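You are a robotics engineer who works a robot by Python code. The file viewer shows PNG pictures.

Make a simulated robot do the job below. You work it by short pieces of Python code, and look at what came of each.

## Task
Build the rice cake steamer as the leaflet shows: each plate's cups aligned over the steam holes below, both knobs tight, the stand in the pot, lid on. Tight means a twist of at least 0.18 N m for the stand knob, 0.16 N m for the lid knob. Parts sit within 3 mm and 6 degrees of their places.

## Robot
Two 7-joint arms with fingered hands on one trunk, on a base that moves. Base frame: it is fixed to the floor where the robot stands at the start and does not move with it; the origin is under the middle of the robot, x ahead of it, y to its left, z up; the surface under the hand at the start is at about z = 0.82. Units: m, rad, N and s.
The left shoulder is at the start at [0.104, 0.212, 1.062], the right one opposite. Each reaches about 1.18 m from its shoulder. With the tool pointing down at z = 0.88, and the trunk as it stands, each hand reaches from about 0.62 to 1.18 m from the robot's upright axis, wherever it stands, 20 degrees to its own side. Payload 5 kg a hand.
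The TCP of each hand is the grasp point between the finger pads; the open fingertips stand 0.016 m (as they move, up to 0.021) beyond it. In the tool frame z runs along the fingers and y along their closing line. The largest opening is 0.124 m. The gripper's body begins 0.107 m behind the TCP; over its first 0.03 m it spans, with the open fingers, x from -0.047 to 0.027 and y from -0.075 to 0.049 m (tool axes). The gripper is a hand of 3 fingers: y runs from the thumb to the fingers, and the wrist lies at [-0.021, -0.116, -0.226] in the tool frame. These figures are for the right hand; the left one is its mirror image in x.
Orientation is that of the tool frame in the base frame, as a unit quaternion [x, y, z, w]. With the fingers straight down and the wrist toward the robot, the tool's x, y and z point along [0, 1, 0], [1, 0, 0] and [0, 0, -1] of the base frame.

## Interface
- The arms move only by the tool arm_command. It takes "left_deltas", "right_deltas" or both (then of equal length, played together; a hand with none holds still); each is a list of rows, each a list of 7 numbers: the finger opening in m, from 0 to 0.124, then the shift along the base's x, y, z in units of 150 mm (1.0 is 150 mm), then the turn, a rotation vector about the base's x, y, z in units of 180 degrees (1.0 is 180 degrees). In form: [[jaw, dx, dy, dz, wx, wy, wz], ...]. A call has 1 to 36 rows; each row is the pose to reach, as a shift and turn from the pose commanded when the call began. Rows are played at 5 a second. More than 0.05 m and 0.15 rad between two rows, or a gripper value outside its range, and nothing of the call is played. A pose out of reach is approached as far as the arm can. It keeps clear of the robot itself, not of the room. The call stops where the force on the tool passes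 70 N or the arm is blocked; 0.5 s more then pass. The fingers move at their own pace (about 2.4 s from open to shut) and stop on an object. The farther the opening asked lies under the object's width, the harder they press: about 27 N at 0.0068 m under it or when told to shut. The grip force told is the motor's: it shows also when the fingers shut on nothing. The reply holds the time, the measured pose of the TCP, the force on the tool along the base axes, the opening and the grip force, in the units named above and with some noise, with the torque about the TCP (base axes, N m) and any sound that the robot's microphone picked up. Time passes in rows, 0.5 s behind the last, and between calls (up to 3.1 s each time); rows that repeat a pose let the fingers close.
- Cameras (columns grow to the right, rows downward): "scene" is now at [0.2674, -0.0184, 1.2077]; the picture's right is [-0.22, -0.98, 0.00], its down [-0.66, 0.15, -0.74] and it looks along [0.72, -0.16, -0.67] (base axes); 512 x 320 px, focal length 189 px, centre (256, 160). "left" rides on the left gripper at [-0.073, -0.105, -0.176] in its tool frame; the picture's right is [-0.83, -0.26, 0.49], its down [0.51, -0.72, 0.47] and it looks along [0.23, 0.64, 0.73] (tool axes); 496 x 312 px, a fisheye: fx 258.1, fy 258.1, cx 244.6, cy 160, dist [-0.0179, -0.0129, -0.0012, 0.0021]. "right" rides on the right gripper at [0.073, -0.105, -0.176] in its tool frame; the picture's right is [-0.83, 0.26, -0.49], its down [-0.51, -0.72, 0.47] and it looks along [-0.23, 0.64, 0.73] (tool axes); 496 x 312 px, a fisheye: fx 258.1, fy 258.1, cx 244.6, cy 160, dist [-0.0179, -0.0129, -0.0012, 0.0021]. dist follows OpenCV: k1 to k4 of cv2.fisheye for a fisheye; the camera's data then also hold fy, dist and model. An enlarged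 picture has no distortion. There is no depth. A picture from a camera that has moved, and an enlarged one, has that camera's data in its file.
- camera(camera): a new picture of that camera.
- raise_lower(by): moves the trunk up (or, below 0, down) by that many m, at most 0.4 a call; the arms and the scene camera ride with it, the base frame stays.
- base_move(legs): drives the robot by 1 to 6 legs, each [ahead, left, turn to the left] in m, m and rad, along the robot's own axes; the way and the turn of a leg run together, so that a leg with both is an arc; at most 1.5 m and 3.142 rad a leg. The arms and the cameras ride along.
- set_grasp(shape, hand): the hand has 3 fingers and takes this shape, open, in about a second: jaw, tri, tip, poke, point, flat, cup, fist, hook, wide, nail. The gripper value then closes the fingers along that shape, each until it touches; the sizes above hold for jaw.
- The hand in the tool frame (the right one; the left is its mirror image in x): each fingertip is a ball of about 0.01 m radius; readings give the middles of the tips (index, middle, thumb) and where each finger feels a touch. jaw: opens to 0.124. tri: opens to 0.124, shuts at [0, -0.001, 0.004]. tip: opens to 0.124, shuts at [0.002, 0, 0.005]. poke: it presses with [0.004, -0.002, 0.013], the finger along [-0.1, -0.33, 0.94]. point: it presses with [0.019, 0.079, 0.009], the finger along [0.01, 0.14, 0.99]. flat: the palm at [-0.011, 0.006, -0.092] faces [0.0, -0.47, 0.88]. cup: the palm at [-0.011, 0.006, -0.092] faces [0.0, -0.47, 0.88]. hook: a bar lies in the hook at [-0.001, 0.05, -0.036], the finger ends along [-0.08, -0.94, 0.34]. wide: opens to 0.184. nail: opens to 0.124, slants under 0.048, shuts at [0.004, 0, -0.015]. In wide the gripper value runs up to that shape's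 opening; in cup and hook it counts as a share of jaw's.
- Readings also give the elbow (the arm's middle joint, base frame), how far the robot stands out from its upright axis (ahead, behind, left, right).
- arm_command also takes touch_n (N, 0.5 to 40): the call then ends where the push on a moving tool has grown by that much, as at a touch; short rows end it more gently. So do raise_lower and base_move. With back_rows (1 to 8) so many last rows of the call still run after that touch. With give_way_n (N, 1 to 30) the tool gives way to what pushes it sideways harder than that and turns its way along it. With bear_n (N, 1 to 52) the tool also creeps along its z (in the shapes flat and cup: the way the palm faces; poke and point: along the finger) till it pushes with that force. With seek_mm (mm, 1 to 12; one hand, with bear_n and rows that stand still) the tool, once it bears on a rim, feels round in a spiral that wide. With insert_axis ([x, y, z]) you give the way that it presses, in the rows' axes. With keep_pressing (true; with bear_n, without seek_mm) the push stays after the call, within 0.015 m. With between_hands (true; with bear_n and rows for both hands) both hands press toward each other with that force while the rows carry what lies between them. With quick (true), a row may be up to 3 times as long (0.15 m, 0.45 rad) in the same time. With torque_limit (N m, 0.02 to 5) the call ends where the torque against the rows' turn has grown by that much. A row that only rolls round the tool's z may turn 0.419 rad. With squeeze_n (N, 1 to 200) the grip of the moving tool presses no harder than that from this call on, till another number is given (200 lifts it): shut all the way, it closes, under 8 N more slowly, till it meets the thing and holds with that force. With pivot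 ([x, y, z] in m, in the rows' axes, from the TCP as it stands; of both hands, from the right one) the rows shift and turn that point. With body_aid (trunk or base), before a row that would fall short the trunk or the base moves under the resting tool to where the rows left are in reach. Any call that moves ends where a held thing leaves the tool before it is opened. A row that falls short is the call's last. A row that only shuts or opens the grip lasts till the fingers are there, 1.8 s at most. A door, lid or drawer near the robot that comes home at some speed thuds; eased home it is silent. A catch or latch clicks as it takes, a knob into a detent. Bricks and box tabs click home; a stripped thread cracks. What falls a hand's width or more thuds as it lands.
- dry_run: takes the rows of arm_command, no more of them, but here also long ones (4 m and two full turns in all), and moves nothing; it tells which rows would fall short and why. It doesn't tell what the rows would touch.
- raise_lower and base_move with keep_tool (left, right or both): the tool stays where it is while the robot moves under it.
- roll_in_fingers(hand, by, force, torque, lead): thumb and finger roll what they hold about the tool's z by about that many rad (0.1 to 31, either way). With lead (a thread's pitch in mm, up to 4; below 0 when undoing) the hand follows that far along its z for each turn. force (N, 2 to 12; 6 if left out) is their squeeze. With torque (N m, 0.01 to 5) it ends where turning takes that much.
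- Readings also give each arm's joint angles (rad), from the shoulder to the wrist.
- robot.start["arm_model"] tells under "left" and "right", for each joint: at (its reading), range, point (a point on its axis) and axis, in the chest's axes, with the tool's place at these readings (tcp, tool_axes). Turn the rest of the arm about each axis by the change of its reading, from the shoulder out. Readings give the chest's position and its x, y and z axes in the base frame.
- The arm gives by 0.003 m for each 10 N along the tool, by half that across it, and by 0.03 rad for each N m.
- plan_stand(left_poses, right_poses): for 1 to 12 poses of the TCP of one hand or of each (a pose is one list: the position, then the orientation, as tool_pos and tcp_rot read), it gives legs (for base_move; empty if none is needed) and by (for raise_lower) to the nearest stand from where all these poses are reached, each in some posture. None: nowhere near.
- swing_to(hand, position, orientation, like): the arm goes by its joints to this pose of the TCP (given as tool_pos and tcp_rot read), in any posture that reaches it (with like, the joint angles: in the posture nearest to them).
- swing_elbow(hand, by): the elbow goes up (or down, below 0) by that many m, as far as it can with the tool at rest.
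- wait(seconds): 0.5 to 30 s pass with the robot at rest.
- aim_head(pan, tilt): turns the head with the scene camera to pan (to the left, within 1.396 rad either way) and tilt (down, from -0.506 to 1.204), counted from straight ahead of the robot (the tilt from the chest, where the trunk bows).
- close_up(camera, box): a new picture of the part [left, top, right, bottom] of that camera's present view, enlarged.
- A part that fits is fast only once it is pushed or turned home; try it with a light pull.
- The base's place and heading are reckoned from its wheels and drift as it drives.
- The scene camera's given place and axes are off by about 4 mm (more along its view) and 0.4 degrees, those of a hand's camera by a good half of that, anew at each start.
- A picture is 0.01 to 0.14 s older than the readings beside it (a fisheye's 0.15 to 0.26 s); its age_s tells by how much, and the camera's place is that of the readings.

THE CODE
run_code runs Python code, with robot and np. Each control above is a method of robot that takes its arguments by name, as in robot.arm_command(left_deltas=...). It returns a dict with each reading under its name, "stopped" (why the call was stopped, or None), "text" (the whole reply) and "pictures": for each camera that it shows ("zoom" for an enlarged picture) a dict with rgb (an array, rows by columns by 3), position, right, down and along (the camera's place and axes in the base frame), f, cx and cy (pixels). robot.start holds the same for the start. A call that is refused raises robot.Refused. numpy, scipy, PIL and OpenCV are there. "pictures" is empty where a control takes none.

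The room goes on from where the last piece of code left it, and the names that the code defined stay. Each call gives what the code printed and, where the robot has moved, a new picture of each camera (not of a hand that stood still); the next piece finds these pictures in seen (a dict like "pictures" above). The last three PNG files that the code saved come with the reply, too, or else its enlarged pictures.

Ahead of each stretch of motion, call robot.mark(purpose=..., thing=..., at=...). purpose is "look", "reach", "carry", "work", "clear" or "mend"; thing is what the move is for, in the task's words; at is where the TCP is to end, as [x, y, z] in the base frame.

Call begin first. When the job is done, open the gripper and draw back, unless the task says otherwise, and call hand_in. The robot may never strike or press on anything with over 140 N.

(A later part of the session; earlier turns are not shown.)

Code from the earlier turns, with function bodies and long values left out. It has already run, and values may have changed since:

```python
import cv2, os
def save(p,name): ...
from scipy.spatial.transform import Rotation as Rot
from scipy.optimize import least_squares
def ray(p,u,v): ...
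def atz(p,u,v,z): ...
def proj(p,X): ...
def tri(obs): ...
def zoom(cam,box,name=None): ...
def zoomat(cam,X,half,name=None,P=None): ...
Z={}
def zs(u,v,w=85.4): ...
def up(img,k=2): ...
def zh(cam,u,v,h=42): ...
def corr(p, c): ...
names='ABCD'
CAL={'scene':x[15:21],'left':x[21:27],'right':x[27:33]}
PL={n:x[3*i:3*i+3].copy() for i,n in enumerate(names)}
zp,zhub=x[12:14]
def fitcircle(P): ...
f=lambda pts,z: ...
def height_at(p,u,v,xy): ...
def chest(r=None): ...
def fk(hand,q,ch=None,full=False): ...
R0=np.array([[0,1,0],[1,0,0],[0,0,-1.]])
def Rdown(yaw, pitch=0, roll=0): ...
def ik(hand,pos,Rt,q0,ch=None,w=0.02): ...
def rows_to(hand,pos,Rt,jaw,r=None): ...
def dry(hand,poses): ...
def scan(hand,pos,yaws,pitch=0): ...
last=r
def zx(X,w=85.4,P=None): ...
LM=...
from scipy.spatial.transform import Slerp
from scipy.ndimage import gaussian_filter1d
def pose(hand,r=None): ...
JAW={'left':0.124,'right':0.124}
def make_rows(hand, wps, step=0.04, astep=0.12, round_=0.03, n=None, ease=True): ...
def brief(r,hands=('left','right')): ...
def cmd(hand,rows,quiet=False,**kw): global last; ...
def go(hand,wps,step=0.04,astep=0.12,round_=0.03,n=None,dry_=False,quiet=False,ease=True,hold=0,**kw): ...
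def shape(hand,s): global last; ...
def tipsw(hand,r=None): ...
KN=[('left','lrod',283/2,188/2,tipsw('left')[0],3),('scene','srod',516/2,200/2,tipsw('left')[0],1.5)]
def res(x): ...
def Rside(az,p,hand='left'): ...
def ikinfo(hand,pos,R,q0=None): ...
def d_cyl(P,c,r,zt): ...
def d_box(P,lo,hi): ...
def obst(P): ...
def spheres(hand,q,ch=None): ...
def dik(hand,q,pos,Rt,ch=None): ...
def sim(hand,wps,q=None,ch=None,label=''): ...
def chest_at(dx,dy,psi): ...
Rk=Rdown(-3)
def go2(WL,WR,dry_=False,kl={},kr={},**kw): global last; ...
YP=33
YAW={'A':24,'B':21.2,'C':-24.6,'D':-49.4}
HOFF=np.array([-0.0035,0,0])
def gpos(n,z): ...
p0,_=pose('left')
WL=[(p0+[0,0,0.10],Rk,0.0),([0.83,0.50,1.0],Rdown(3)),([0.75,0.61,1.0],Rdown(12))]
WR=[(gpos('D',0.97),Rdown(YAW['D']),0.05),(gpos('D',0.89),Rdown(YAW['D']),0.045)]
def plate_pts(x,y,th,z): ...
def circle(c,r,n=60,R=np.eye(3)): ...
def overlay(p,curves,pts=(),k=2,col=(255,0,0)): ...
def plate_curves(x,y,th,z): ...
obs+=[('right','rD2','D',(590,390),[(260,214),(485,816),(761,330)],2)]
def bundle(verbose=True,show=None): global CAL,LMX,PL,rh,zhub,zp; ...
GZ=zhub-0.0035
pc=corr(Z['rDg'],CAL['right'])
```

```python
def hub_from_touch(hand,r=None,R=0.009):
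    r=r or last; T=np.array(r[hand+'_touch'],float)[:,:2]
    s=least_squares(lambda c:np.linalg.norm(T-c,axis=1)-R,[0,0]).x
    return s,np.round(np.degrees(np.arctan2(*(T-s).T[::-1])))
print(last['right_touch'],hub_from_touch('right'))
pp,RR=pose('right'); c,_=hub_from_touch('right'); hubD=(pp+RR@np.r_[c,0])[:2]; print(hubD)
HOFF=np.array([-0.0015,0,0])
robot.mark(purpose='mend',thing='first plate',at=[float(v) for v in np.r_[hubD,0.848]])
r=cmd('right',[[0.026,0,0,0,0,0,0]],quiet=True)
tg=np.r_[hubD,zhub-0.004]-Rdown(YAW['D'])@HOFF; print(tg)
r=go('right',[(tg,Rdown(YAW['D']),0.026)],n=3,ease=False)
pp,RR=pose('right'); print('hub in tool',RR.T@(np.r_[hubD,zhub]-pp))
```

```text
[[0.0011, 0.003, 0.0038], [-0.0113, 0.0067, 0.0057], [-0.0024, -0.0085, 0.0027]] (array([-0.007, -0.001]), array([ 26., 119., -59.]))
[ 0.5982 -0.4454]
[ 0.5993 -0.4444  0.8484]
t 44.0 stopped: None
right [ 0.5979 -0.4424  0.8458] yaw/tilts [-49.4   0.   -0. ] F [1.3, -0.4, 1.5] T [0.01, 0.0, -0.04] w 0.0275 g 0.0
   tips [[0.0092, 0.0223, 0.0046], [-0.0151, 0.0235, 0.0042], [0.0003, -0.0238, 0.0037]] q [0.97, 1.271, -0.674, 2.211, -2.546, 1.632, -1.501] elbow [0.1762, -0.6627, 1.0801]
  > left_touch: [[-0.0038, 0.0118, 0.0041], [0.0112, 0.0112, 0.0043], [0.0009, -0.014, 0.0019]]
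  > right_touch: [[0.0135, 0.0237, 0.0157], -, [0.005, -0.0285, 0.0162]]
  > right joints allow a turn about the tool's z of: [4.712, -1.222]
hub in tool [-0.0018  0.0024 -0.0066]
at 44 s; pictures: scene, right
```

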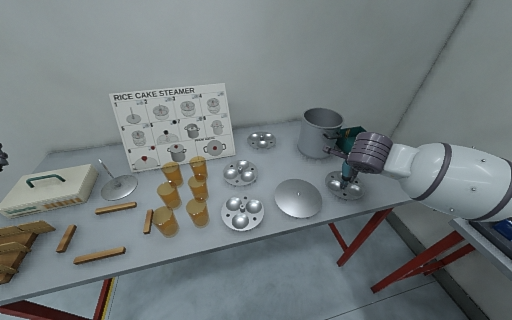

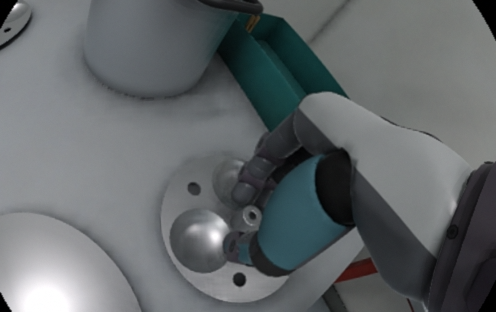

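```python
CMD={'right':(np.array([0.598,-0.4427,0.8459]),pose('right')[1]),'left':(np.array([0.7497,0.6098,0.9997]),Rdown(12))}
_pose=pose
import inspect
def make_rows(hand,wps,step=0.04,astep=0.12,round_=0.03,n=None,ease=True):
    p0,Rc=CMD[hand]; P=[p0]; Rs=[Rc]; J=[JAW[hand]]
    for w in wps:
        P.append(np.array(w[0],float)); Rs.append(w[1] if len(w)>1 and w[1] is not None else Rs[-1]); J.append(w[2] if len(w)>2 and w[2] is not None else J[-1])
    L=[max(np.linalg.norm(P[i+1]-P[i])/step,Rot.from_matrix(Rs[i+1]@Rs[i].T).magnitude()/astep,1e-3) for i in range(len(P)-1)]
    s=np.r_[0,np.cumsum(L)]; N=600; t=np.linspace(0,s[-1],N)
    D=np.c_[[np.interp(t,s,np.array(P)[:,k]) for k in range(3)]].T-p0
    RV=(Slerp(s,Rot.from_matrix(np.array(Rs)))(t)*Rot.from_matrix(Rc).inv()).as_rotvec()
    A=np.c_[np.interp(t,s,J),D,RV]
    if len(wps)>1 and round_>0:
        sg=round_/step/s[-1]*N*0.6
        pad=N-1; E=np.vstack([2*A[0]-A[:0:-1],A,2*A[-1]-A[-2::-1]]); A2=gaussian_filter1d(E,sg,axis=0)[pad:pad+N]; A2[0]=A[0]; A2[-1]=A[-1]; A=A2
    if n is None: n=int(np.ceil(s[-1]))+(3 if ease and s[-1]>1.5 else 0)
    n=max(n,1); v=np.ones(n)
    if ease and n>=5: v[0]=0.35; v[1]=0.75; v[-1]=0.15; v[-2]=0.45; v[-3]=0.8
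    u=np.cumsum(v)/v.sum()*s[-1]
    B=np.c_[[np.interp(u,t,A[:,k]) for k in range(7)]].T
    B[:,0]=np.clip(B[:,0],0,0.184); B[:,1:4]/=0.15; B[:,4:]/=np.pi
    return [[float(round(x,6)) for x in b] for b in B]
def advance(hand,rows,r,kw):
    if r['stopped'] or 'bear_n' in kw or 'give_way_n' in kw: CMD[hand]=pose(hand,r)
    else:
        w=np.array(rows[-1]); CMD[hand]=(CMD[hand][0]+w[1:4]*0.15,Rot.from_rotvec(w[4:]*np.pi).as_matrix()@CMD[hand][1])
    JAW[hand]=rows[-1][0]
def brief(r,hands=('left','right')):
    print('t',r['time'],'stopped:',r['stopped'])
    for h in hands:
        p,R=pose(h,r); e=Rot.from_matrix(R@R0.T).as_euler('zyx',degrees=True)
        print(h,p,'err',np.round((p-CMD[h][0])*1000,1),'yaw/tilts',np.round(e,1),'F',r[h+'_force'],'T',r[h+'_ft_torque'],'w',r[h+'_gripper_width'],'g',r[h+'_grasp_force'])
        print('   tips',r[h+'_fingertips'],'q',r[h+'_joint angles'],'elbow',r[h+'_elbow'])
    known=('time','left_','right_','trunk','robot x','stands','chest','head pan')
    for l in r['text'].split('\n'):
        if l.strip() and (not l.startswith(known) or any(k in l.split(':')[0] for k in ['touch','feel','mean'])): print('  >',l)
def cmd(hand,rows,quiet=False,**kw):
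    global last
    r=robot.arm_command(**{hand+'_deltas':rows},**kw); last=r; advance(hand,rows,r,kw)
    if not quiet or r['stopped']: brief(r,(hand,))
    return r
def go2(WL,WR,dry_=False,kl={},kr={},**kw):
    global last
    n=max(len(make_rows('left',WL,**kl)),len(make_rows('right',WR,**kr)))
    L=make_rows('left',WL,n=n,**kl); R=make_rows('right',WR,n=n,**kr)
    if dry_: print(n,robot.dry_run(left_deltas=L,right_deltas=R)['text']); return
    r=robot.arm_command(left_deltas=L,right_deltas=R,**kw); last=r; advance('left',L,r,kw); advance('right',R,r,kw); brief(r); return r
tg=np.r_[hubD,0.8485]-Rdown(YAW['D'])@HOFF
rows=make_rows('right',[(tg,Rdown(YAW['D']),0.026)],n=1); rows+=[[0.0]+rows[-1][1:]]*2
r=cmd('right',rows,squeeze_n=12)
print(hub_from_touch('right'))
```

```text
t 45.6 stopped: None
right [ 0.5998 -0.4444  0.8487] err [0.5 0.  0.2] yaw/tilts [-49.5   0.   -0. ] F [-0.2, 0.3, -0.2] T [0.01, 0.02, 0.02] w 0.0096 g 7.6
   tips [[0.0089, 0.0133, 0.0055], [-0.0156, 0.0082, 0.0048], [0.0006, -0.0205, 0.0029]] q [0.972, 1.276, -0.67, 2.21, -2.539, 1.63, -1.506] elbow [0.1741, -0.6628, 1.0783]
  > left_mean force: [0.13, -0.16, -0.07]
  > left_touch: [[-0.0042, 0.0121, 0.0042], [0.0113, 0.0117, 0.0036], [0.0007, -0.0144, 0.0028]]
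  > right_mean force: [0.29, -0.17, 0.38]
  > right_touch: [[0.0055, 0.0045, 0.0049], [-0.0076, 0.0037, 0.0035], [0.0012, -0.01, 0.0019]]
  > right joints allow a turn about the tool's z of: [4.712, -1.222]
(array([-0.0008, -0.0016]), array([ 44., 142., -77.]))
at 46 s; pictures: scene, right
```

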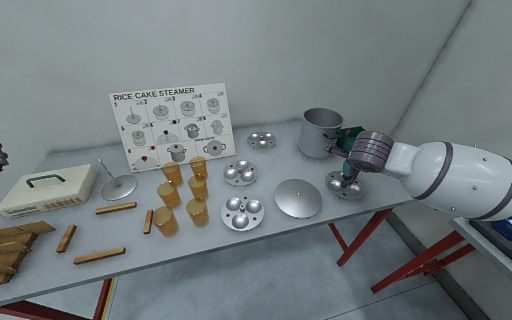

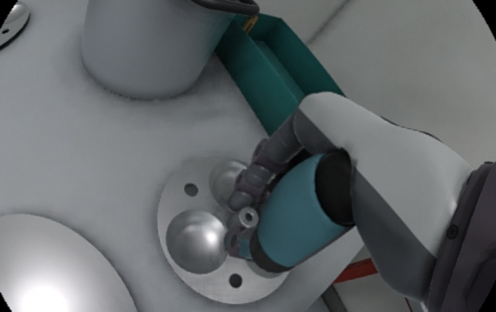

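```python
robot.mark(purpose='carry',thing='first plate',at=[0.771,0.374,0.868])
p0=CMD['right'][0]
r=go('right',[(p0+[0,0,0.06],None,0.0)],step=0.02)
print(hub_from_touch('right'))
from scipy.ndimage import map_coordinates, gaussian_filter
def plate_model():
    C=[]
    def add(c,r,n,tag):
        t=np.linspace(0,2*np.pi,n,endpoint=False); P=np.array(c)+np.c_[r*np.cos(t),r*np.sin(t),0*t]; T=np.c_[-np.sin(t),np.cos(t),0*t]; C.append((P,T,[tag]*n))
    add([0,0,0],0.0703,120,0)
    for j in range(3):
        a=j*2*np.pi/3; add([0.05*np.cos(a),0.05*np.sin(a),0],0.0061,24,1); a+=np.pi/3; add([0.039*np.cos(a),0.039*np.sin(a),0],0.0274,60,2)
    add([0,0,0.0243],0.0088,24,3); add([0,0,0.0243],0.0036,12,4)
    return np.vstack([c[0] for c in C]),np.vstack([c[1] for c in C]),np.concatenate([c[2] for c in C])
PM=plate_model()
def xf(x,P):
    return P@(Rot.from_rotvec([x[3],x[4],0])*Rot.from_rotvec([0,0,x[5]])).as_matrix().T+x[:3]
def edge_fit(views,x0,model=PM,free=(0,1,2,3,4,5),ws=(14,8,5,3,3),prior=None,thr=1.0,masks=None):
    x=np.array(x0,float); free=list(free); P,T,tag=model
    G=[gaussian_filter(v['rgb'].astype(float).mean(2),1.0) for v in views]
    for w in ws:
        data=[]
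        for iv,(v,g) in enumerate(zip(views,G)):
            uv=proj(v,xf(x,P)); t=proj(v,xf(x,P+T*1e-4))-uv; t/=np.linalg.norm(t,axis=1)[:,None]; nrm=np.c_[-t[:,1],t[:,0]]
            s=np.arange(-w,w+.01,0.5); Q=uv[:,None]+s[None,:,None]*nrm[:,None]
            I=map_coordinates(g,[Q[...,1]-.5,Q[...,0]-.5],order=1,mode='nearest'); D=np.abs(np.gradient(I,0.5,axis=1))
            Dw=D*np.exp(-0.5*(s/w)**2); k=Dw.argmax(1); ok=(D[np.arange(len(k)),k]>thr)&(k>0)&(k<len(s)-1)&(uv[:,0]>3)&(uv[:,0]<g.shape[1]-3)&(uv[:,1]>3)&(uv[:,1]<g.shape[0]-3)
            if masks is not None and masks[iv] is not None: ok&=masks[iv](uv,xf(x,P))
            data.append((v,ok,(uv+s[k][:,None]*nrm)[ok],nrm[ok]))
        def rr(y):
            z=x.copy(); z[free]=y; X=xf(z,P)
            o=np.concatenate([((proj(v,X[ok])-e)*n).sum(1) for v,ok,e,n in data])
            return o
        sol=least_squares(rr,x[free],loss='cauchy',f_scale=max(0.6,w/5),x_scale=np.array([.001]*3+[.02]*3)[free]); x[free]=sol.x
    return x,int((np.abs(sol.fun)<1).sum()),len(sol.fun)
def handmask(hand,v):
    # true where the hand's own thumb and fingers do not cover the view
    pp,RR=pose(hand); s=1 if hand=='right' else -1; tips=np.array(last[hand+'_fingertips'])
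    segs=[(tips[2],[0,-0.042,-0.045],0.014),([0,-0.042,-0.05],[0,-0.055,-0.11],0.026),(tips[0],[0.01*s,0.045,-0.06],0.013),(tips[1],[-0.015*s,0.045,-0.06],0.013),([0,0.045,-0.06],[0,0.0,-0.13],0.03),([0,-0.055,-0.11],[-0.015*s,-0.1,-0.2],0.04)]
    S=np.array([pp+RR@(np.array(a)+(np.array(b)-a)*t) for a,b,_ in segs for t in np.linspace(0,1,8)]); rad=np.repeat([c for _,_,c in segs],8); o=v['position']
    def m(uv,X):
        d=X-o; L=np.linalg.norm(d,axis=1); d/=L[:,None]; w=S-o; t=d@w.T; dist=np.sqrt(np.maximum((w**2).sum(1)[None]-t**2,0))
        return ~((dist<rad[None])&(t<L[:,None])).any(1)
    return m
def show(v,x,name,model=PM,k=2):
    save(overlay(v,[xf(x,model[0])],k=k),name)
def held_plate(th0,name='a1.png',tz=0.0187):
    pp,RR=pose('right'); c,_=hub_from_touch('right'); x0=np.r_[pp+RR@np.r_[c,tz],0,0,th0]
    v=corr(zoom('right',[150,155,300,305]),CAL['right'])
    x,n,N=edge_fit([v],x0,masks=[handmask('right',v)]); show(v,x,name)
    print('plate',x[:3],'tilt',np.degrees(x[3:5]),'th',np.degrees(x[5])%120,n,N,'in tool',RR.T@(x[:3]-pp))
    return x
xD=held_plate(PL['D'][2]+np.radians(2))
```

```text
t 47.3 stopped: None
right [ 0.5993 -0.4455  0.9086] err [ 0.  -1.1  0.1] yaw/tilts [-49.3   0.3   0. ] F [0.6, -0.1, -1.4] T [0.0, -0.02, -0.02] w 0.0061 g 11.3
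   tips [[0.0099, 0.0113, 0.0045], [-0.0153, 0.0065, 0.004], [-0.0001, -0.0172, 0.0019]] q [1.052, 1.292, -0.62, 2.239, -2.438, 1.716, -1.553] elbow [0.1801, -0.6688, 1.0935]
  > left_touch: [[-0.004, 0.0117, 0.0039], [0.0104, 0.0124, 0.004], [0.0009, -0.0139, 0.0021]]
  > right_touch: [[0.0059, 0.0064, 0.005], [-0.0095, 0.0031, 0.004], [0.0006, -0.009, 0.0035]]
  > right joints allow a turn about the tool's z of: [0.349, -1.222]
(array([-0.0008,  0.0001]), array([ 43., 161., -81.]))
plate [ 0.6004 -0.4441  0.8876] tilt [1.1358 1.9214] th 30.053226953902566 162 196 in tool [ 0.0018 -0.0003  0.021 ]
at 47 s; pictures: scene, right, a1.png
```

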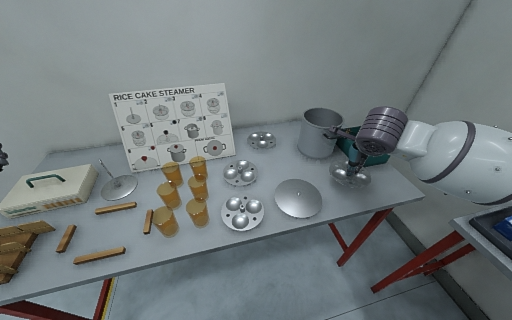

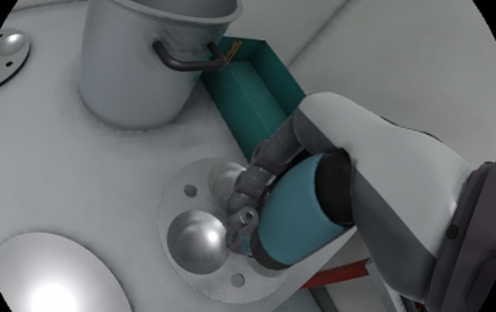

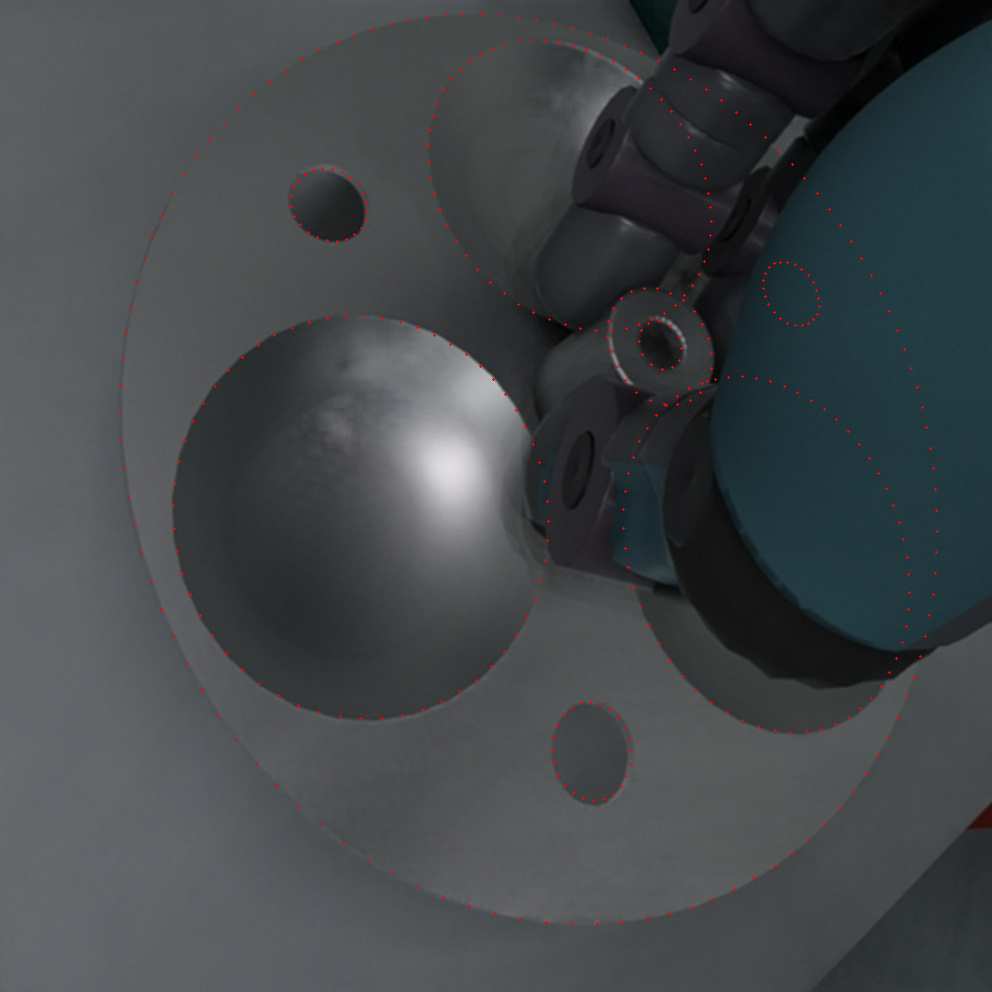

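```python
ST=np.array([0.7708,0.3742]); RT=0.963
Rp=Rdown(YP); tg=np.r_[ST,RT+0.021+0.014]-Rp@np.array([0.0005,-0.0003,0])
W=[([0.605,-0.41,0.985],Rdown(-42)),([0.72,0.05,1.02],Rdown(5)),([tg[0]-0.004,tg[1]-0.02,1.02],Rp),(tg,Rp)]
sim('right',W)
rows=go('right',W,step=0.036,round_=0.03,dry_=True)
```

```text
[ 0.605 -0.41   0.985] err 0.0000 dq 0.05 margin 0.19 j5 elbow [ 0.21 -0.66  1.1 ] q [ 1.19  1.24 -0.58  2.28 -2.35  1.81 -1.69] {}
 [0.72 0.05 1.02] err 0.0000 dq 0.07 margin 0.05 j5 elbow [ 0.5  -0.36  1.04] q [ 1.64  0.37 -0.98  1.94 -2.48  1.82 -2.1 ] {}
 [0.767 0.354 1.02 ] err 0.0000 dq 0.08 margin 0.21 j5 elbow [ 0.53 -0.11  1.09] q [ 1.79 -0.14 -1.1   1.3  -2.42  1.44 -2.49] {}
 [0.771 0.374 0.998] err 0.0000 dq 0.03 margin 0.23 j1 elbow [ 0.53 -0.1   1.09] q [ 1.78 -0.17 -1.12  1.24 -2.44  1.4  -2.5 ] {}
28 rows: every row is in reach
right fingertips at the last pose, as now bent (base frame): [[0.776, 0.388, 0.993], [0.786, 0.364, 0.994], [0.757, 0.364, 0.995]]
at 47 s; pictures: scene
```

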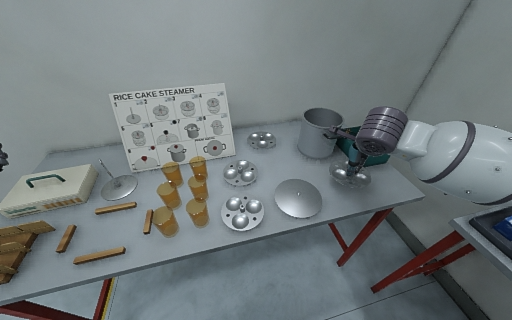

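```python
W=[([0.605,-0.41,0.985],Rdown(-40)),([0.715,0.03,1.02],Rdown(14)),([tg[0]-0.004,tg[1]-0.02,1.02],Rp),(tg,Rp)]
r=go('right',W,step=0.036,round_=0.03)
print(hub_from_touch('right'))
```

```text
t 53.4 stopped: None
right [0.7711 0.3731 0.9986] err [-0.2 -0.8  0.6] yaw/tilts [33.   0.2 -0.1] F [0.1, 0.7, -0.2] T [0.0, 0.01, -0.02] w 0.0062 g 11.7
   tips [[0.0088, 0.0123, 0.0062], [-0.0165, 0.008, 0.0035], [0.0008, -0.0159, 0.0024]] q [1.997, -0.11, -1.428, 1.236, -2.152, 1.225, -2.334] elbow [0.5474, -0.1247, 1.1773]
  > left_touch: [[-0.0051, 0.0122, 0.0032], [0.0112, 0.0118, 0.004], [0.0009, -0.0138, 0.0023]]
  > right_touch: [[0.0062, 0.0075, 0.0048], [-0.0099, 0.003, 0.0045], [0.001, -0.0081, 0.004]]
  > right joints allow a turn about the tool's z of: [1.047, -0.524]
(array([-0.0007,  0.0011]), array([ 43., 168., -79.]))
at 53 s; pictures: scene, right
```

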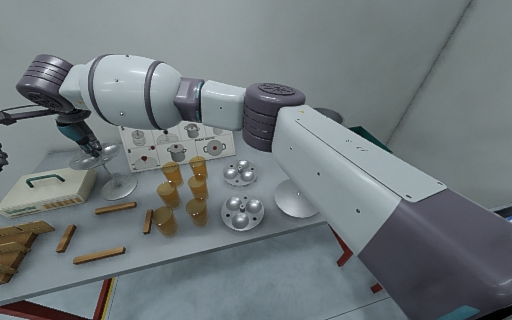

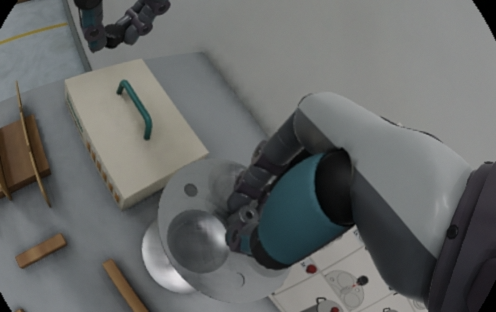

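```python
def views3(zc):
    vs=corr(zx([*ST,zc],96),CAL['scene']); vl=corr(zoom('left',[410,35,496,165]),CAL['left']); vr=corr(zoom('right',[150,155,300,305]),CAL['right'])
    return vs,vl,vr
def held3(th0,tz=0.020,name='a1.png'):
    pp,RR=pose('right'); c,_=hub_from_touch('right'); x0=np.r_[pp+RR@np.r_[c,tz],0,0,th0]
    vs,vl,vr=views3(pp[2]-0.035); ms=[handmask('right',v) for v in (vs,vl,vr)]
    xr,n,N=edge_fit([vr],x0,masks=[ms[2]]); pr=lambda t,x,n,N:print(t,x[:3],'tilt',np.round(np.degrees(x[3:5]),1),'th',round(np.degrees(x[5])%120,1),n,N,'tool',RR.T@(x[:3]-pp),'vs rod mm',np.round((x[:2]-ST)*1000,1))
    pr('right',xr,n,N)
    xs,n,N=edge_fit([vs,vl],xr,masks=ms[:2],ws=(10,6,4,3,3)); pr('scene+left',xs,n,N)
    xa,n,N=edge_fit([vs,vl,vr],xs,masks=ms,ws=(8,5,3,3)); pr('all',xa,n,N)
    rodl=[np.linspace([*ST,0.846],[*ST,RT],30)]
    a=overlay(vs,[xf(xs,PM[0])]+rodl); b=overlay(vl,[xf(xs,PM[0])]+rodl); c=overlay(vr,[xf(xr,PM[0])])
    save(a,'a1.png'); save(b,'a2.png'); save(c,'a3.png')
    return xr,xs,xa
xr,xs,xa=held3(xD[5]+np.radians(YP-YAW['D']))
```

```text
right [0.7714 0.3738 0.9768] tilt [-3.2  3.3] th 111.5 154 192 tool [0.0004 0.0007 0.0218] vs rod mm [ 0.6 -0.4]
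scene+left [0.7708 0.3745 0.9768] tilt [-3.1  3.2] th 111.6 308 501 tool [0.0013 0.0006 0.0218] vs rod mm [-0.   0.3]
all [0.771  0.3739 0.9773] tilt [-3.   3.8] th 111.5 449 680 tool [0.0007 0.0005 0.0213] vs rod mm [ 0.2 -0.3]
at 53 s; pictures: a1.png, a2.png, a3.png
```

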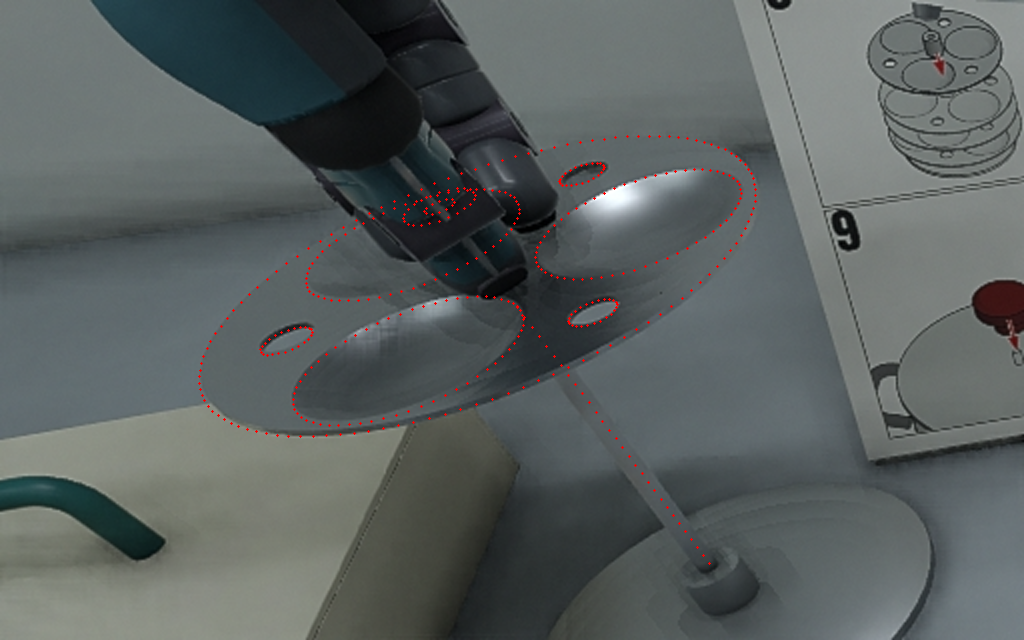

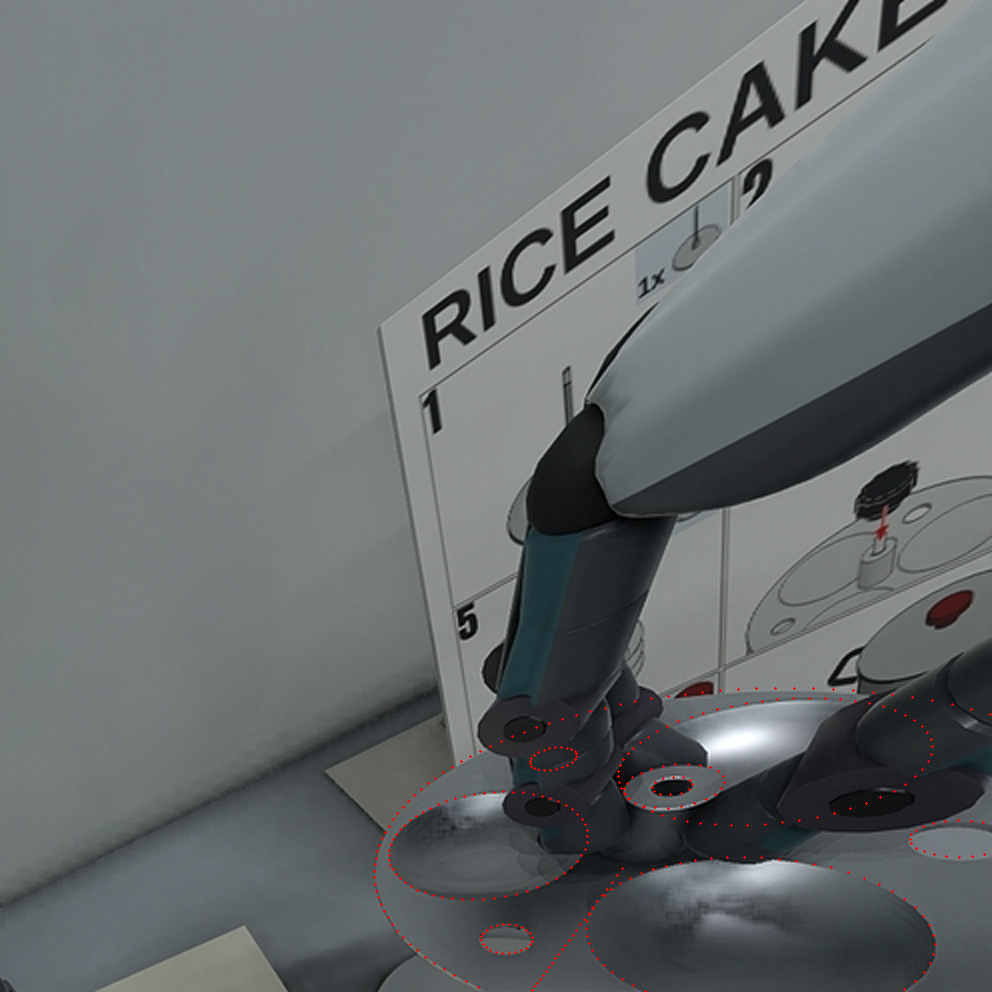

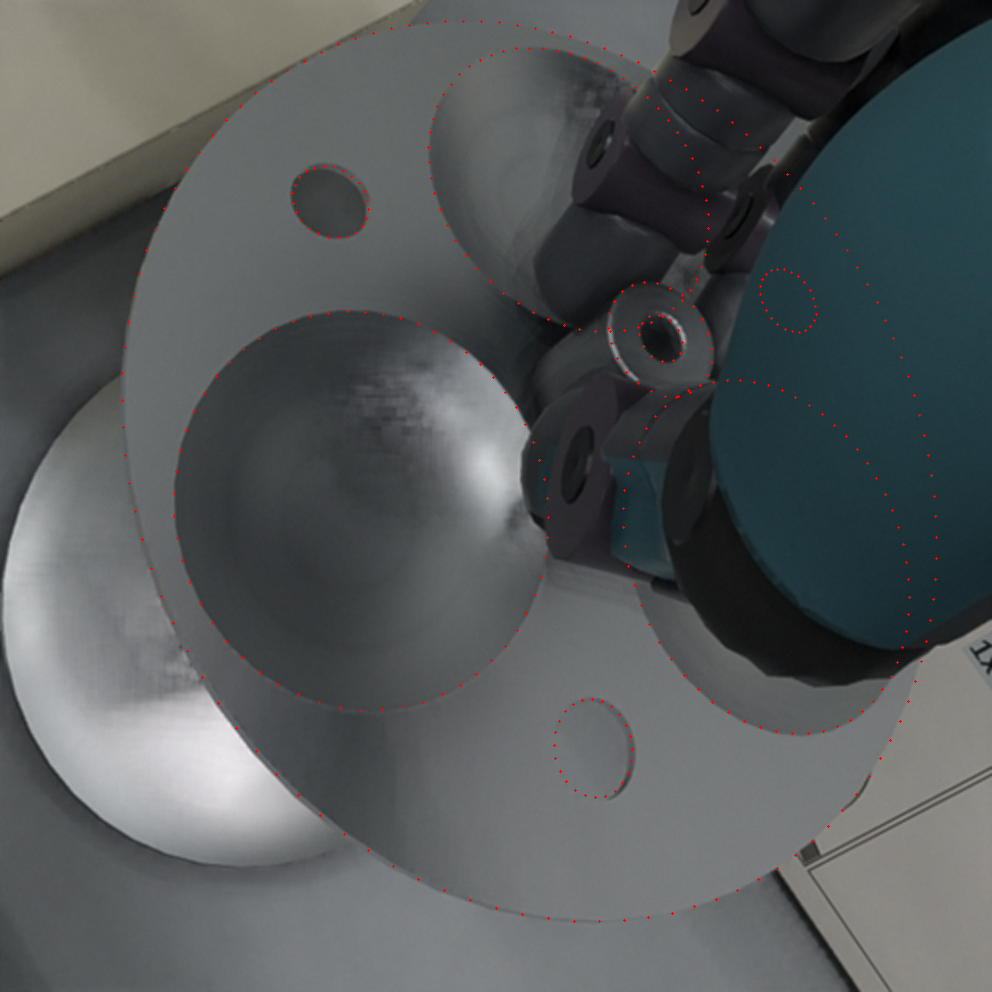

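```python
def level_target(x,zc,th=None,xy=None):
    # commanded pose that brings the held plate level, centred, to height zc
    pp,RR=pose('right'); Rc=Rot.from_rotvec([x[3],x[4],0]).as_matrix().T
    if th is not None:
        d=(th-np.degrees(x[5])+60)%120-60; Rc=Rot.from_euler('z',d,degrees=True).as_matrix()@Rc
    xy=ST if xy is None else xy
    return np.r_[xy,zc]+Rc@(pp-x[:3]),Rc@RR
xm=(xr+xs)/2
P1,R1=level_target(xm,0.970); print(P1)
r=go('right',[(P1,R1)],n=4,ease=False)
r=go('right',[(P1-[0,0,0.022],R1)],step=0.003,ease=False,touch_n=3)
```

```text
[0.7696 0.372  0.9917]
t 54.6 stopped: None
right [0.7686 0.3709 0.9914] err [-1.  -1.1 -0.3] yaw/tilts [33.3 -2.9  2.9] F [0.0, -0.2, -0.8] T [-0.02, -0.03, 0.0] w 0.0062 g 11.5
   tips [[0.0088, 0.0123, 0.0062], [-0.0165, 0.008, 0.0035], [0.0008, -0.0159, 0.0024]] q [2.009, -0.061, -1.492, 1.318, -2.19, 1.136, -2.238] elbow [0.5515, -0.1486, 1.18]
  > left_touch: [[-0.005, 0.0124, 0.004], [0.0107, 0.0126, 0.0042], [0.0018, -0.0147, 0.0019]]
  > right_touch: [[0.0061, 0.0067, 0.005], [-0.009, 0.0031, 0.0045], [0.0005, -0.0081, 0.004]]
  > right joints allow a turn about the tool's z of: [1.222, -0.524]
t 56.6 stopped: None
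right [0.7699 0.3714 0.9706] err [ 0.3 -0.6  0.9] yaw/tilts [33.2 -2.9  3. ] F [0.4, -0.6, -0.3] T [-0.01, 0.0, -0.03] w 0.0068 g 12.1
   tips [[0.0086, 0.0115, 0.0045], [-0.0165, 0.008, 0.0035], [-0.0006, -0.0172, 0.003]] q [1.988, -0.061, -1.51, 1.312, -2.21, 1.115, -2.229] elbow [0.5498, -0.1466, 1.1745]
  > left_touch: [[-0.0041, 0.012, 0.0042], [0.0116, 0.0128, 0.0036], [0.002, -0.0146, 0.0013]]
  > right_touch: [[0.0062, 0.0058, 0.0055], [-0.009, 0.0037, 0.0033], [0.0009, -0.0092, 0.0043]]
  > right joints allow a turn about the tool's z of: [1.222, -0.524]
at 57 s; pictures: scene, right
```

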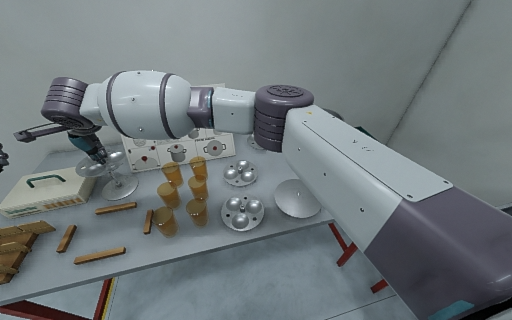

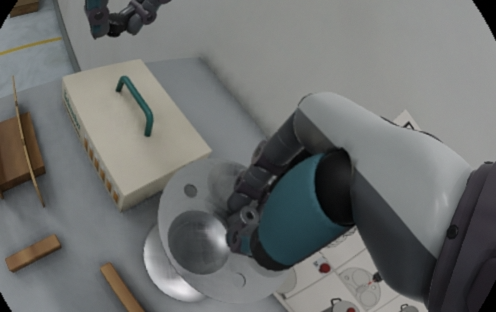

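```python
r=go('right',[(P1+[0,0,0.8455-0.970],R1)],step=0.005,ease=False,touch_n=3.5)
pp,RR=pose('right')
vr=corr(zoom('right',[150,155,300,305]),CAL['right']); vs=corr(zx([*ST,0.87],96),CAL['scene'])
x,n,N=edge_fit([vr,vs],np.r_[ST,pp[2]-0.0215,0,0,xm[5]],masks=[handmask('right',v) for v in (vr,vs)]); print(x[:3],np.degrees(x[3:])%[360,360,120],n,N)
show(vr,x,'a1.png'); show(vs,x,'a2.png')
```

```text
t 61.2 stopped: None
right [0.7702 0.3717 0.8676] err [ 0.6 -0.3  0.4] yaw/tilts [33.3 -2.8  3. ] F [-0.7, 0.6, 0.4] T [-0.02, 0.01, 0.03] w 0.0068 g 12.1
   tips [[0.0086, 0.0115, 0.0045], [-0.0165, 0.008, 0.0035], [-0.0006, -0.0172, 0.003]] q [1.881, -0.072, -1.595, 1.269, -2.309, 1.012, -2.187] elbow [0.5426, -0.1436, 1.1211]
  > left_touch: [[-0.0046, 0.0115, 0.004], [0.0115, 0.012, 0.0034], [0.0001, -0.0144, 0.0016]]
  > right_touch: [[0.0062, 0.0058, 0.0051], [-0.0097, 0.0028, 0.004], [0.0016, -0.0092, 0.0041]]
  > right joints allow a turn about the tool's z of: [1.222, -0.524]
[0.7711 0.3729 0.8462] [  0.5003   0.6083 112.7248] 400 479
at 61 s; pictures: scene, right, a1.png, a2.png
```

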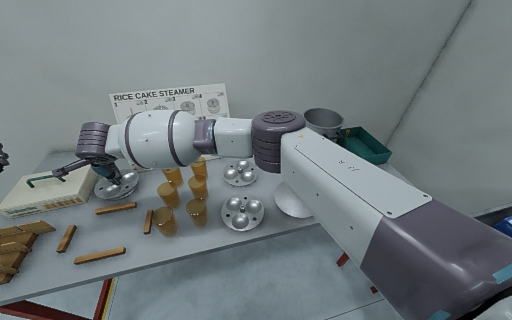

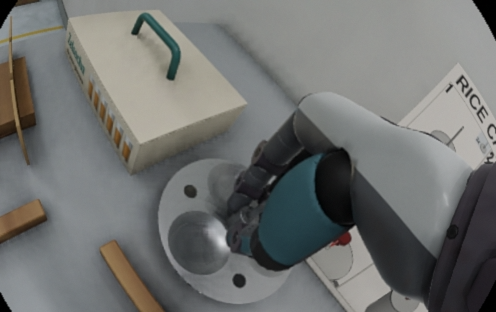

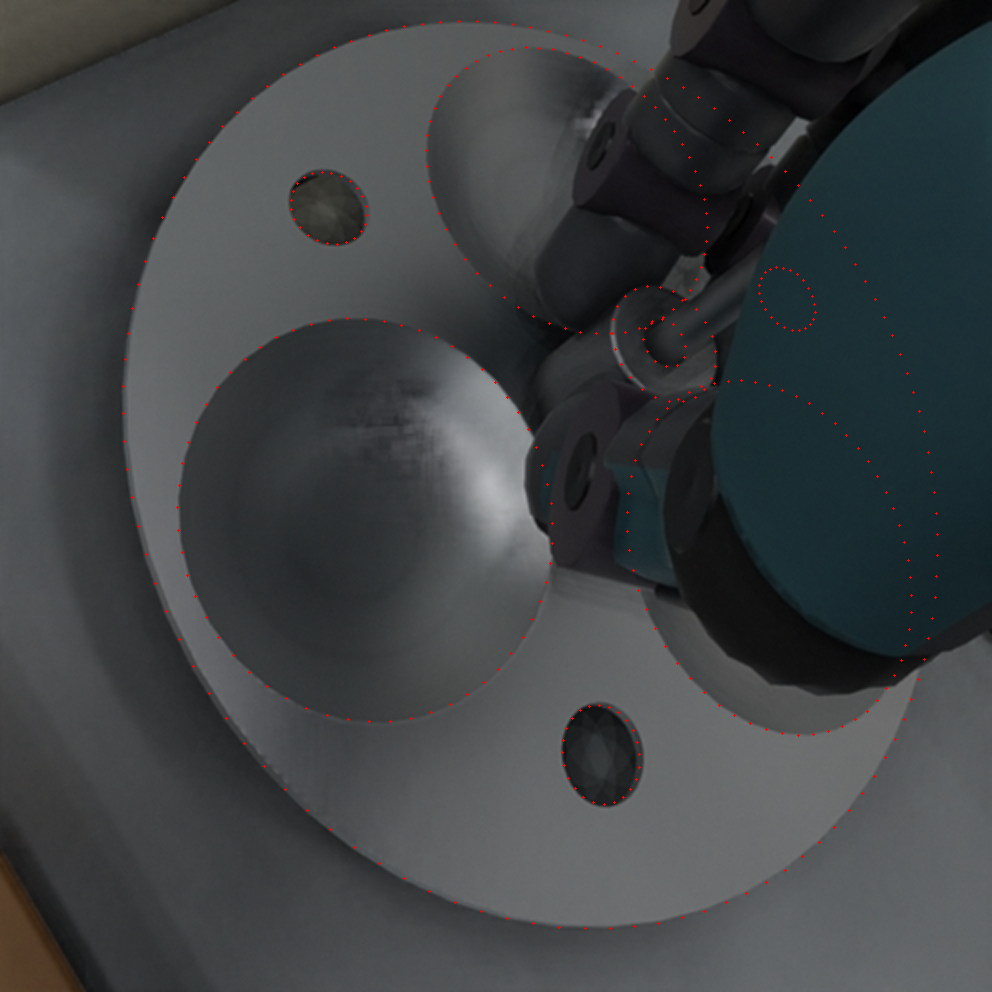

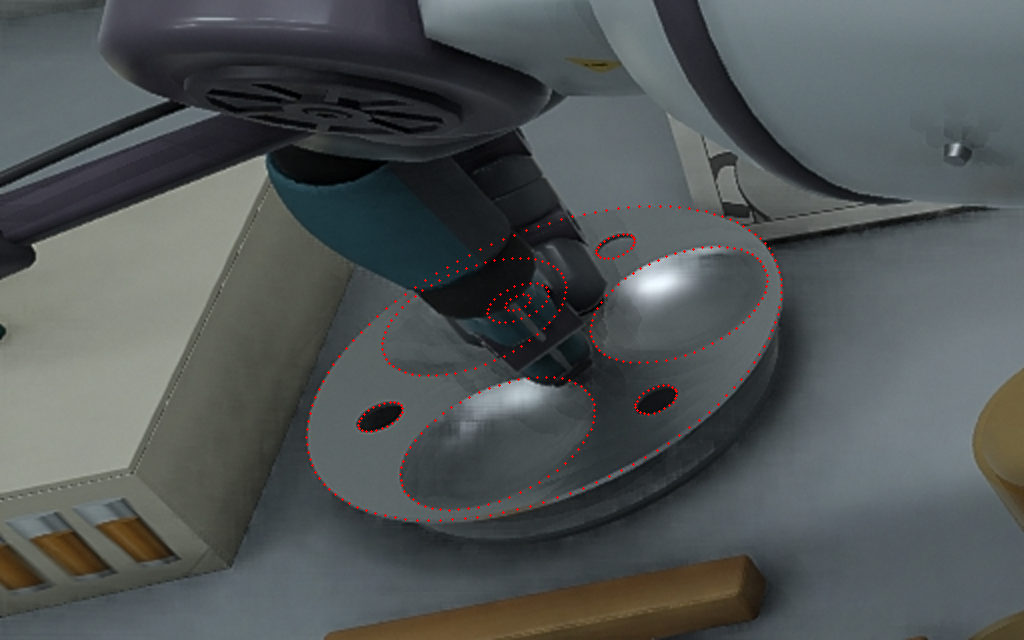

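```python
r=go('right',[(CMD['right'][0]-[0,0,0.006],R1)],step=0.001,ease=False,touch_n=3)
pp,RR=pose('right')
vr=corr(zoom('right',[150,155,300,305]),CAL['right']); vs=corr(zx([*ST,0.87],96),CAL['scene'])
x,n,N=edge_fit([vr,vs],np.r_[ST,pp[2]-0.0215,0,0,xm[5]],masks=[handmask('right',v) for v in (vr,vs)]); print(x[:3],np.degrees(x[3:5]),np.degrees(x[5])%120,n,N)
show(vs,x,'a2.png')
```

```text
t 62.6 stopped: stopped in row 5 (right hand): the force on the tool changed by as much as was asked; the commanded pose now lies on the row's line, as far along as the tool got
right [0.7704 0.3719 0.8672] err [0. 0. 0.] yaw/tilts [33.3 -2.8  2.9] F [1.3, 1.3, 0.4] T [0.0, 0.04, 0.01] w 0.0077 g 11.6
   tips [[0.0086, 0.0115, 0.0045], [-0.0156, 0.0086, 0.0046], [0.0002, -0.0172, 0.0028]] q [1.881, -0.072, -1.597, 1.269, -2.309, 1.012, -2.187] elbow [0.5426, -0.1436, 1.1211]
  > left_touch: [[-0.0051, 0.0119, 0.0043], [0.0113, 0.0124, 0.0045], [0.0016, -0.0139, 0.0013]]
  > right_touch: [[0.0056, 0.006, 0.0052], [-0.0093, 0.0034, 0.0046], [0.0001, -0.0089, 0.0031]]
  > right joints allow a turn about the tool's z of: [1.222, -0.524]
  > stopped in row 5 (right hand): the force on the tool changed by as much as was asked; the commanded pose now lies on the row's line, as far along as the tool got
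[0.771  0.3724 0.8459] [ 0.0778 -0.0228] 111.36297194950286 403 492
at 63 s; pictures: scene, a2.png
```

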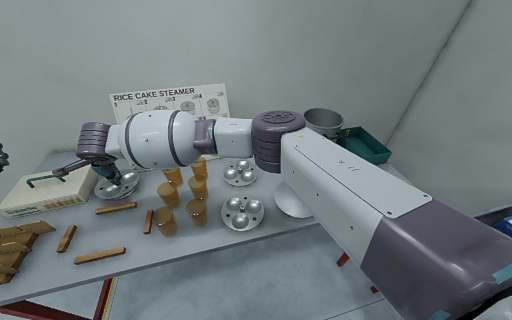

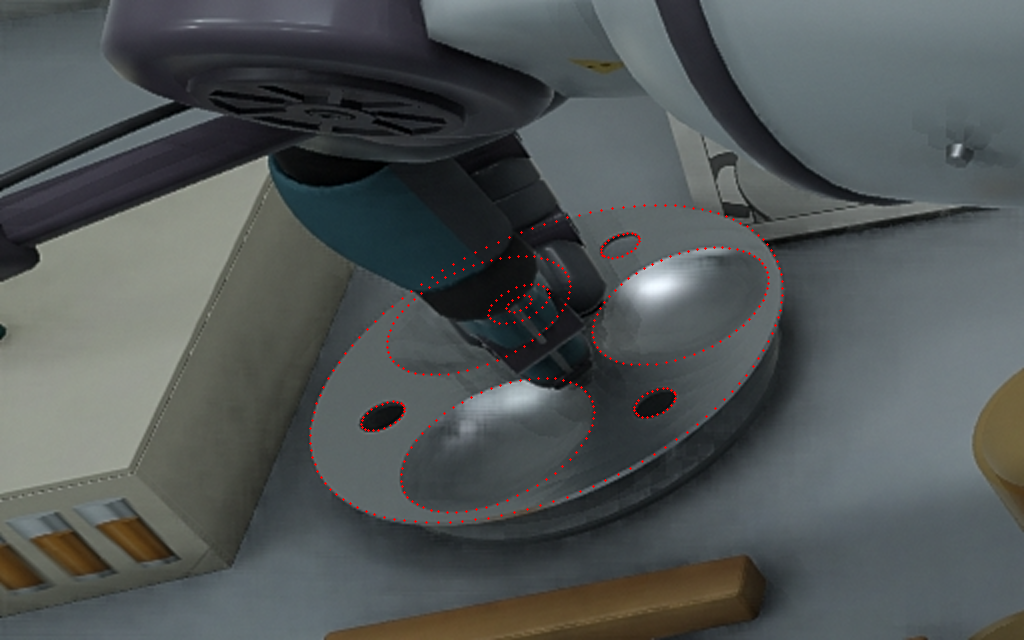

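```python
TH1=111.4; YAW['C']=-27.6
robot.mark(purpose='clear',thing='first plate',at=[0.77,0.372,0.99])
r=cmd('right',[[0.04,0,0,0,0,0,0]],quiet=True)
p0=CMD['right'][0]
robot.mark(purpose='reach',thing='second plate',at=[float(v) for v in gpos('C',0.8485)])
W=[(p0+[0,0,0.085],R1,0.045),(p0+[0,0,0.15],Rp,0.045),([0.775,0.15,1.03],Rdown(18)),([0.81,-0.14,1.0],Rdown(-10)),(gpos('C',0.95),Rdown(YAW['C']),0.04),(gpos('C',0.875),Rdown(YAW['C']),0.04)]
sim('right',W)
go('right',W,round_=0.025,dry_=True)
r=go('right',W,round_=0.025)
```

```text
[0.77  0.372 0.952] err 0.0000 dq 0.03 margin 0.33 j1 elbow [ 0.55 -0.15  1.17] q [ 1.97 -0.06 -1.53  1.31 -2.23  1.09 -2.21] {}
 [0.77  0.372 1.017] err 0.0000 dq 0.05 margin 0.30 j1 elbow [ 0.55 -0.13  1.21] q [ 2.06 -0.1  -1.48  1.24 -2.08  1.2  -2.31] {}
 [0.775 0.15  1.03 ] err 0.0000 dq 0.07 margin 0.36 j1 elbow [ 0.54 -0.33  1.21] q [ 2.07  0.32 -1.47  1.67 -2.13  1.34 -2.06] {}
 [ 0.81 -0.14  1.  ] err 0.0000 dq 0.05 margin 0.58 j5 elbow [ 0.45 -0.51  1.2 ] q [ 2.03  0.75 -1.48  1.83 -2.21  1.43 -1.87] {}
 [ 0.936 -0.207  0.95 ] err 0.0000 dq 0.08 margin 0.58 j5 elbow [ 0.49 -0.46  1.18] q [ 1.99  0.62 -1.51  1.4  -2.27  1.39 -1.81] {}
 [ 0.936 -0.207  0.875] err 0.0000 dq 0.03 margin 0.53 j4 elbow [ 0.49 -0.45  1.15] q [ 1.91  0.6  -1.54  1.38 -2.33  1.31 -1.77] {}
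26 rows: every row is in reach
right fingertips at the last pose, as now bent (base frame): [[0.965, -0.212, 0.869], [0.955, -0.234, 0.87], [0.907, -0.192, 0.871]]
t 69.7 stopped: None
right [ 0.9357 -0.2078  0.8734] err [-0.6 -1.1 -1.6] yaw/tilts [-27.5   0.1  -0.3] F [0.0, 0.1, -0.4] T [0.01, 0.01, 0.01] w 0.0407 g 0.0
   tips [[0.0091, 0.0309, 0.0049], [-0.0152, 0.0299, 0.0037], [0.0009, -0.0313, 0.0031]] q [1.923, 0.604, -1.569, 1.375, -2.318, 1.302, -1.763] elbow [0.4879, -0.4549, 1.1507]
  > left_touch: [[-0.0051, 0.0115, 0.0036], [0.0112, 0.0124, 0.0041], [0.001, -0.0143, 0.003]]
  > right joints allow a turn about the tool's z of: [1.571, -0.873]
at 70 s; pictures: scene, right
```

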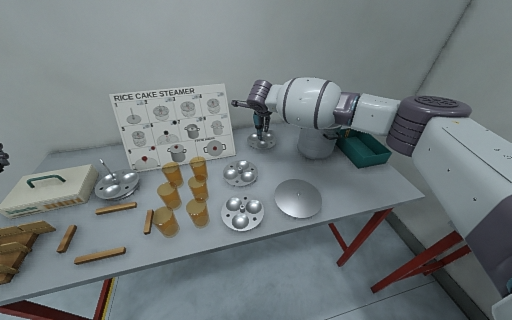

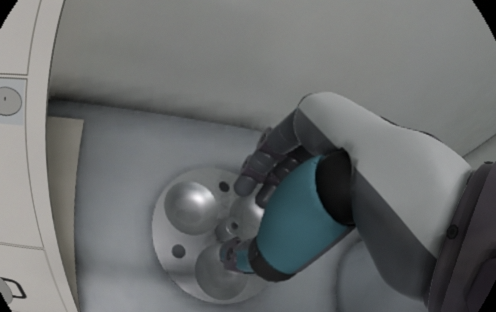

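```python
def stack_top(z,th,name='a2.png',usel=True):
    vs=corr(zx([*ST,z+0.02],90),CAL['scene']); V=[vs]
    if usel:
        Pl=robot.camera(camera='left')['pictures']['left']; uv=proj(Pl,circle([*ST,z],0.075)); lo=uv.min(0); hi=uv.max(0)
        V.append(corr(zoom('left',[max(lo[0],0),max(lo[1]-8,0),min(hi[0],496),min(hi[1],312)]),CAL['left']))
    x,n,N=edge_fit(V,np.r_[ST,z,0,0,np.radians(th)],ws=(10,6,4,3,3)); print('stack top',x[:3],'tilt',np.round(np.degrees(x[3:5]),1),'th',round(np.degrees(x[5])%120,1),n,N)
    rod=np.linspace([*x[:2],z+0.024],[*x[:2],RT],20)
    ims=[overlay(v,[xf(x,PM[0]),rod],k=2) for v in V]
    if usel: ims[1]=cv2.resize(ims[1],(640,640),interpolation=cv2.INTER_AREA)
    save(np.hstack(ims),name); return x
def table_plate(n,name='a1.png'):
    v=corr(zoom('right',[145,160,295,310]),CAL['right'])
    x,k,N=edge_fit([v],np.r_[PL[n][:2],zp,0,0,PL[n][2]],free=(0,1,2,5),masks=[handmask('right',v)]); show(v,x,name)
    print(n,x[:3],round(np.degrees(x[5])%120,1),k,N,'vs prior',x[:2]-PL[n][:2]); return x
x1=stack_top(0.846,TH1)
xC=table_plate('C')
```

```text
stack top [0.7701 0.3733 0.8454] tilt [ 0.2 -0.3] th 110.8 541 785
C [ 0.9351 -0.2076  0.8261] 110.9 219 250 vs prior [-0.0004  0.0004]
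at 70 s; pictures: a2.png, a1.png
```

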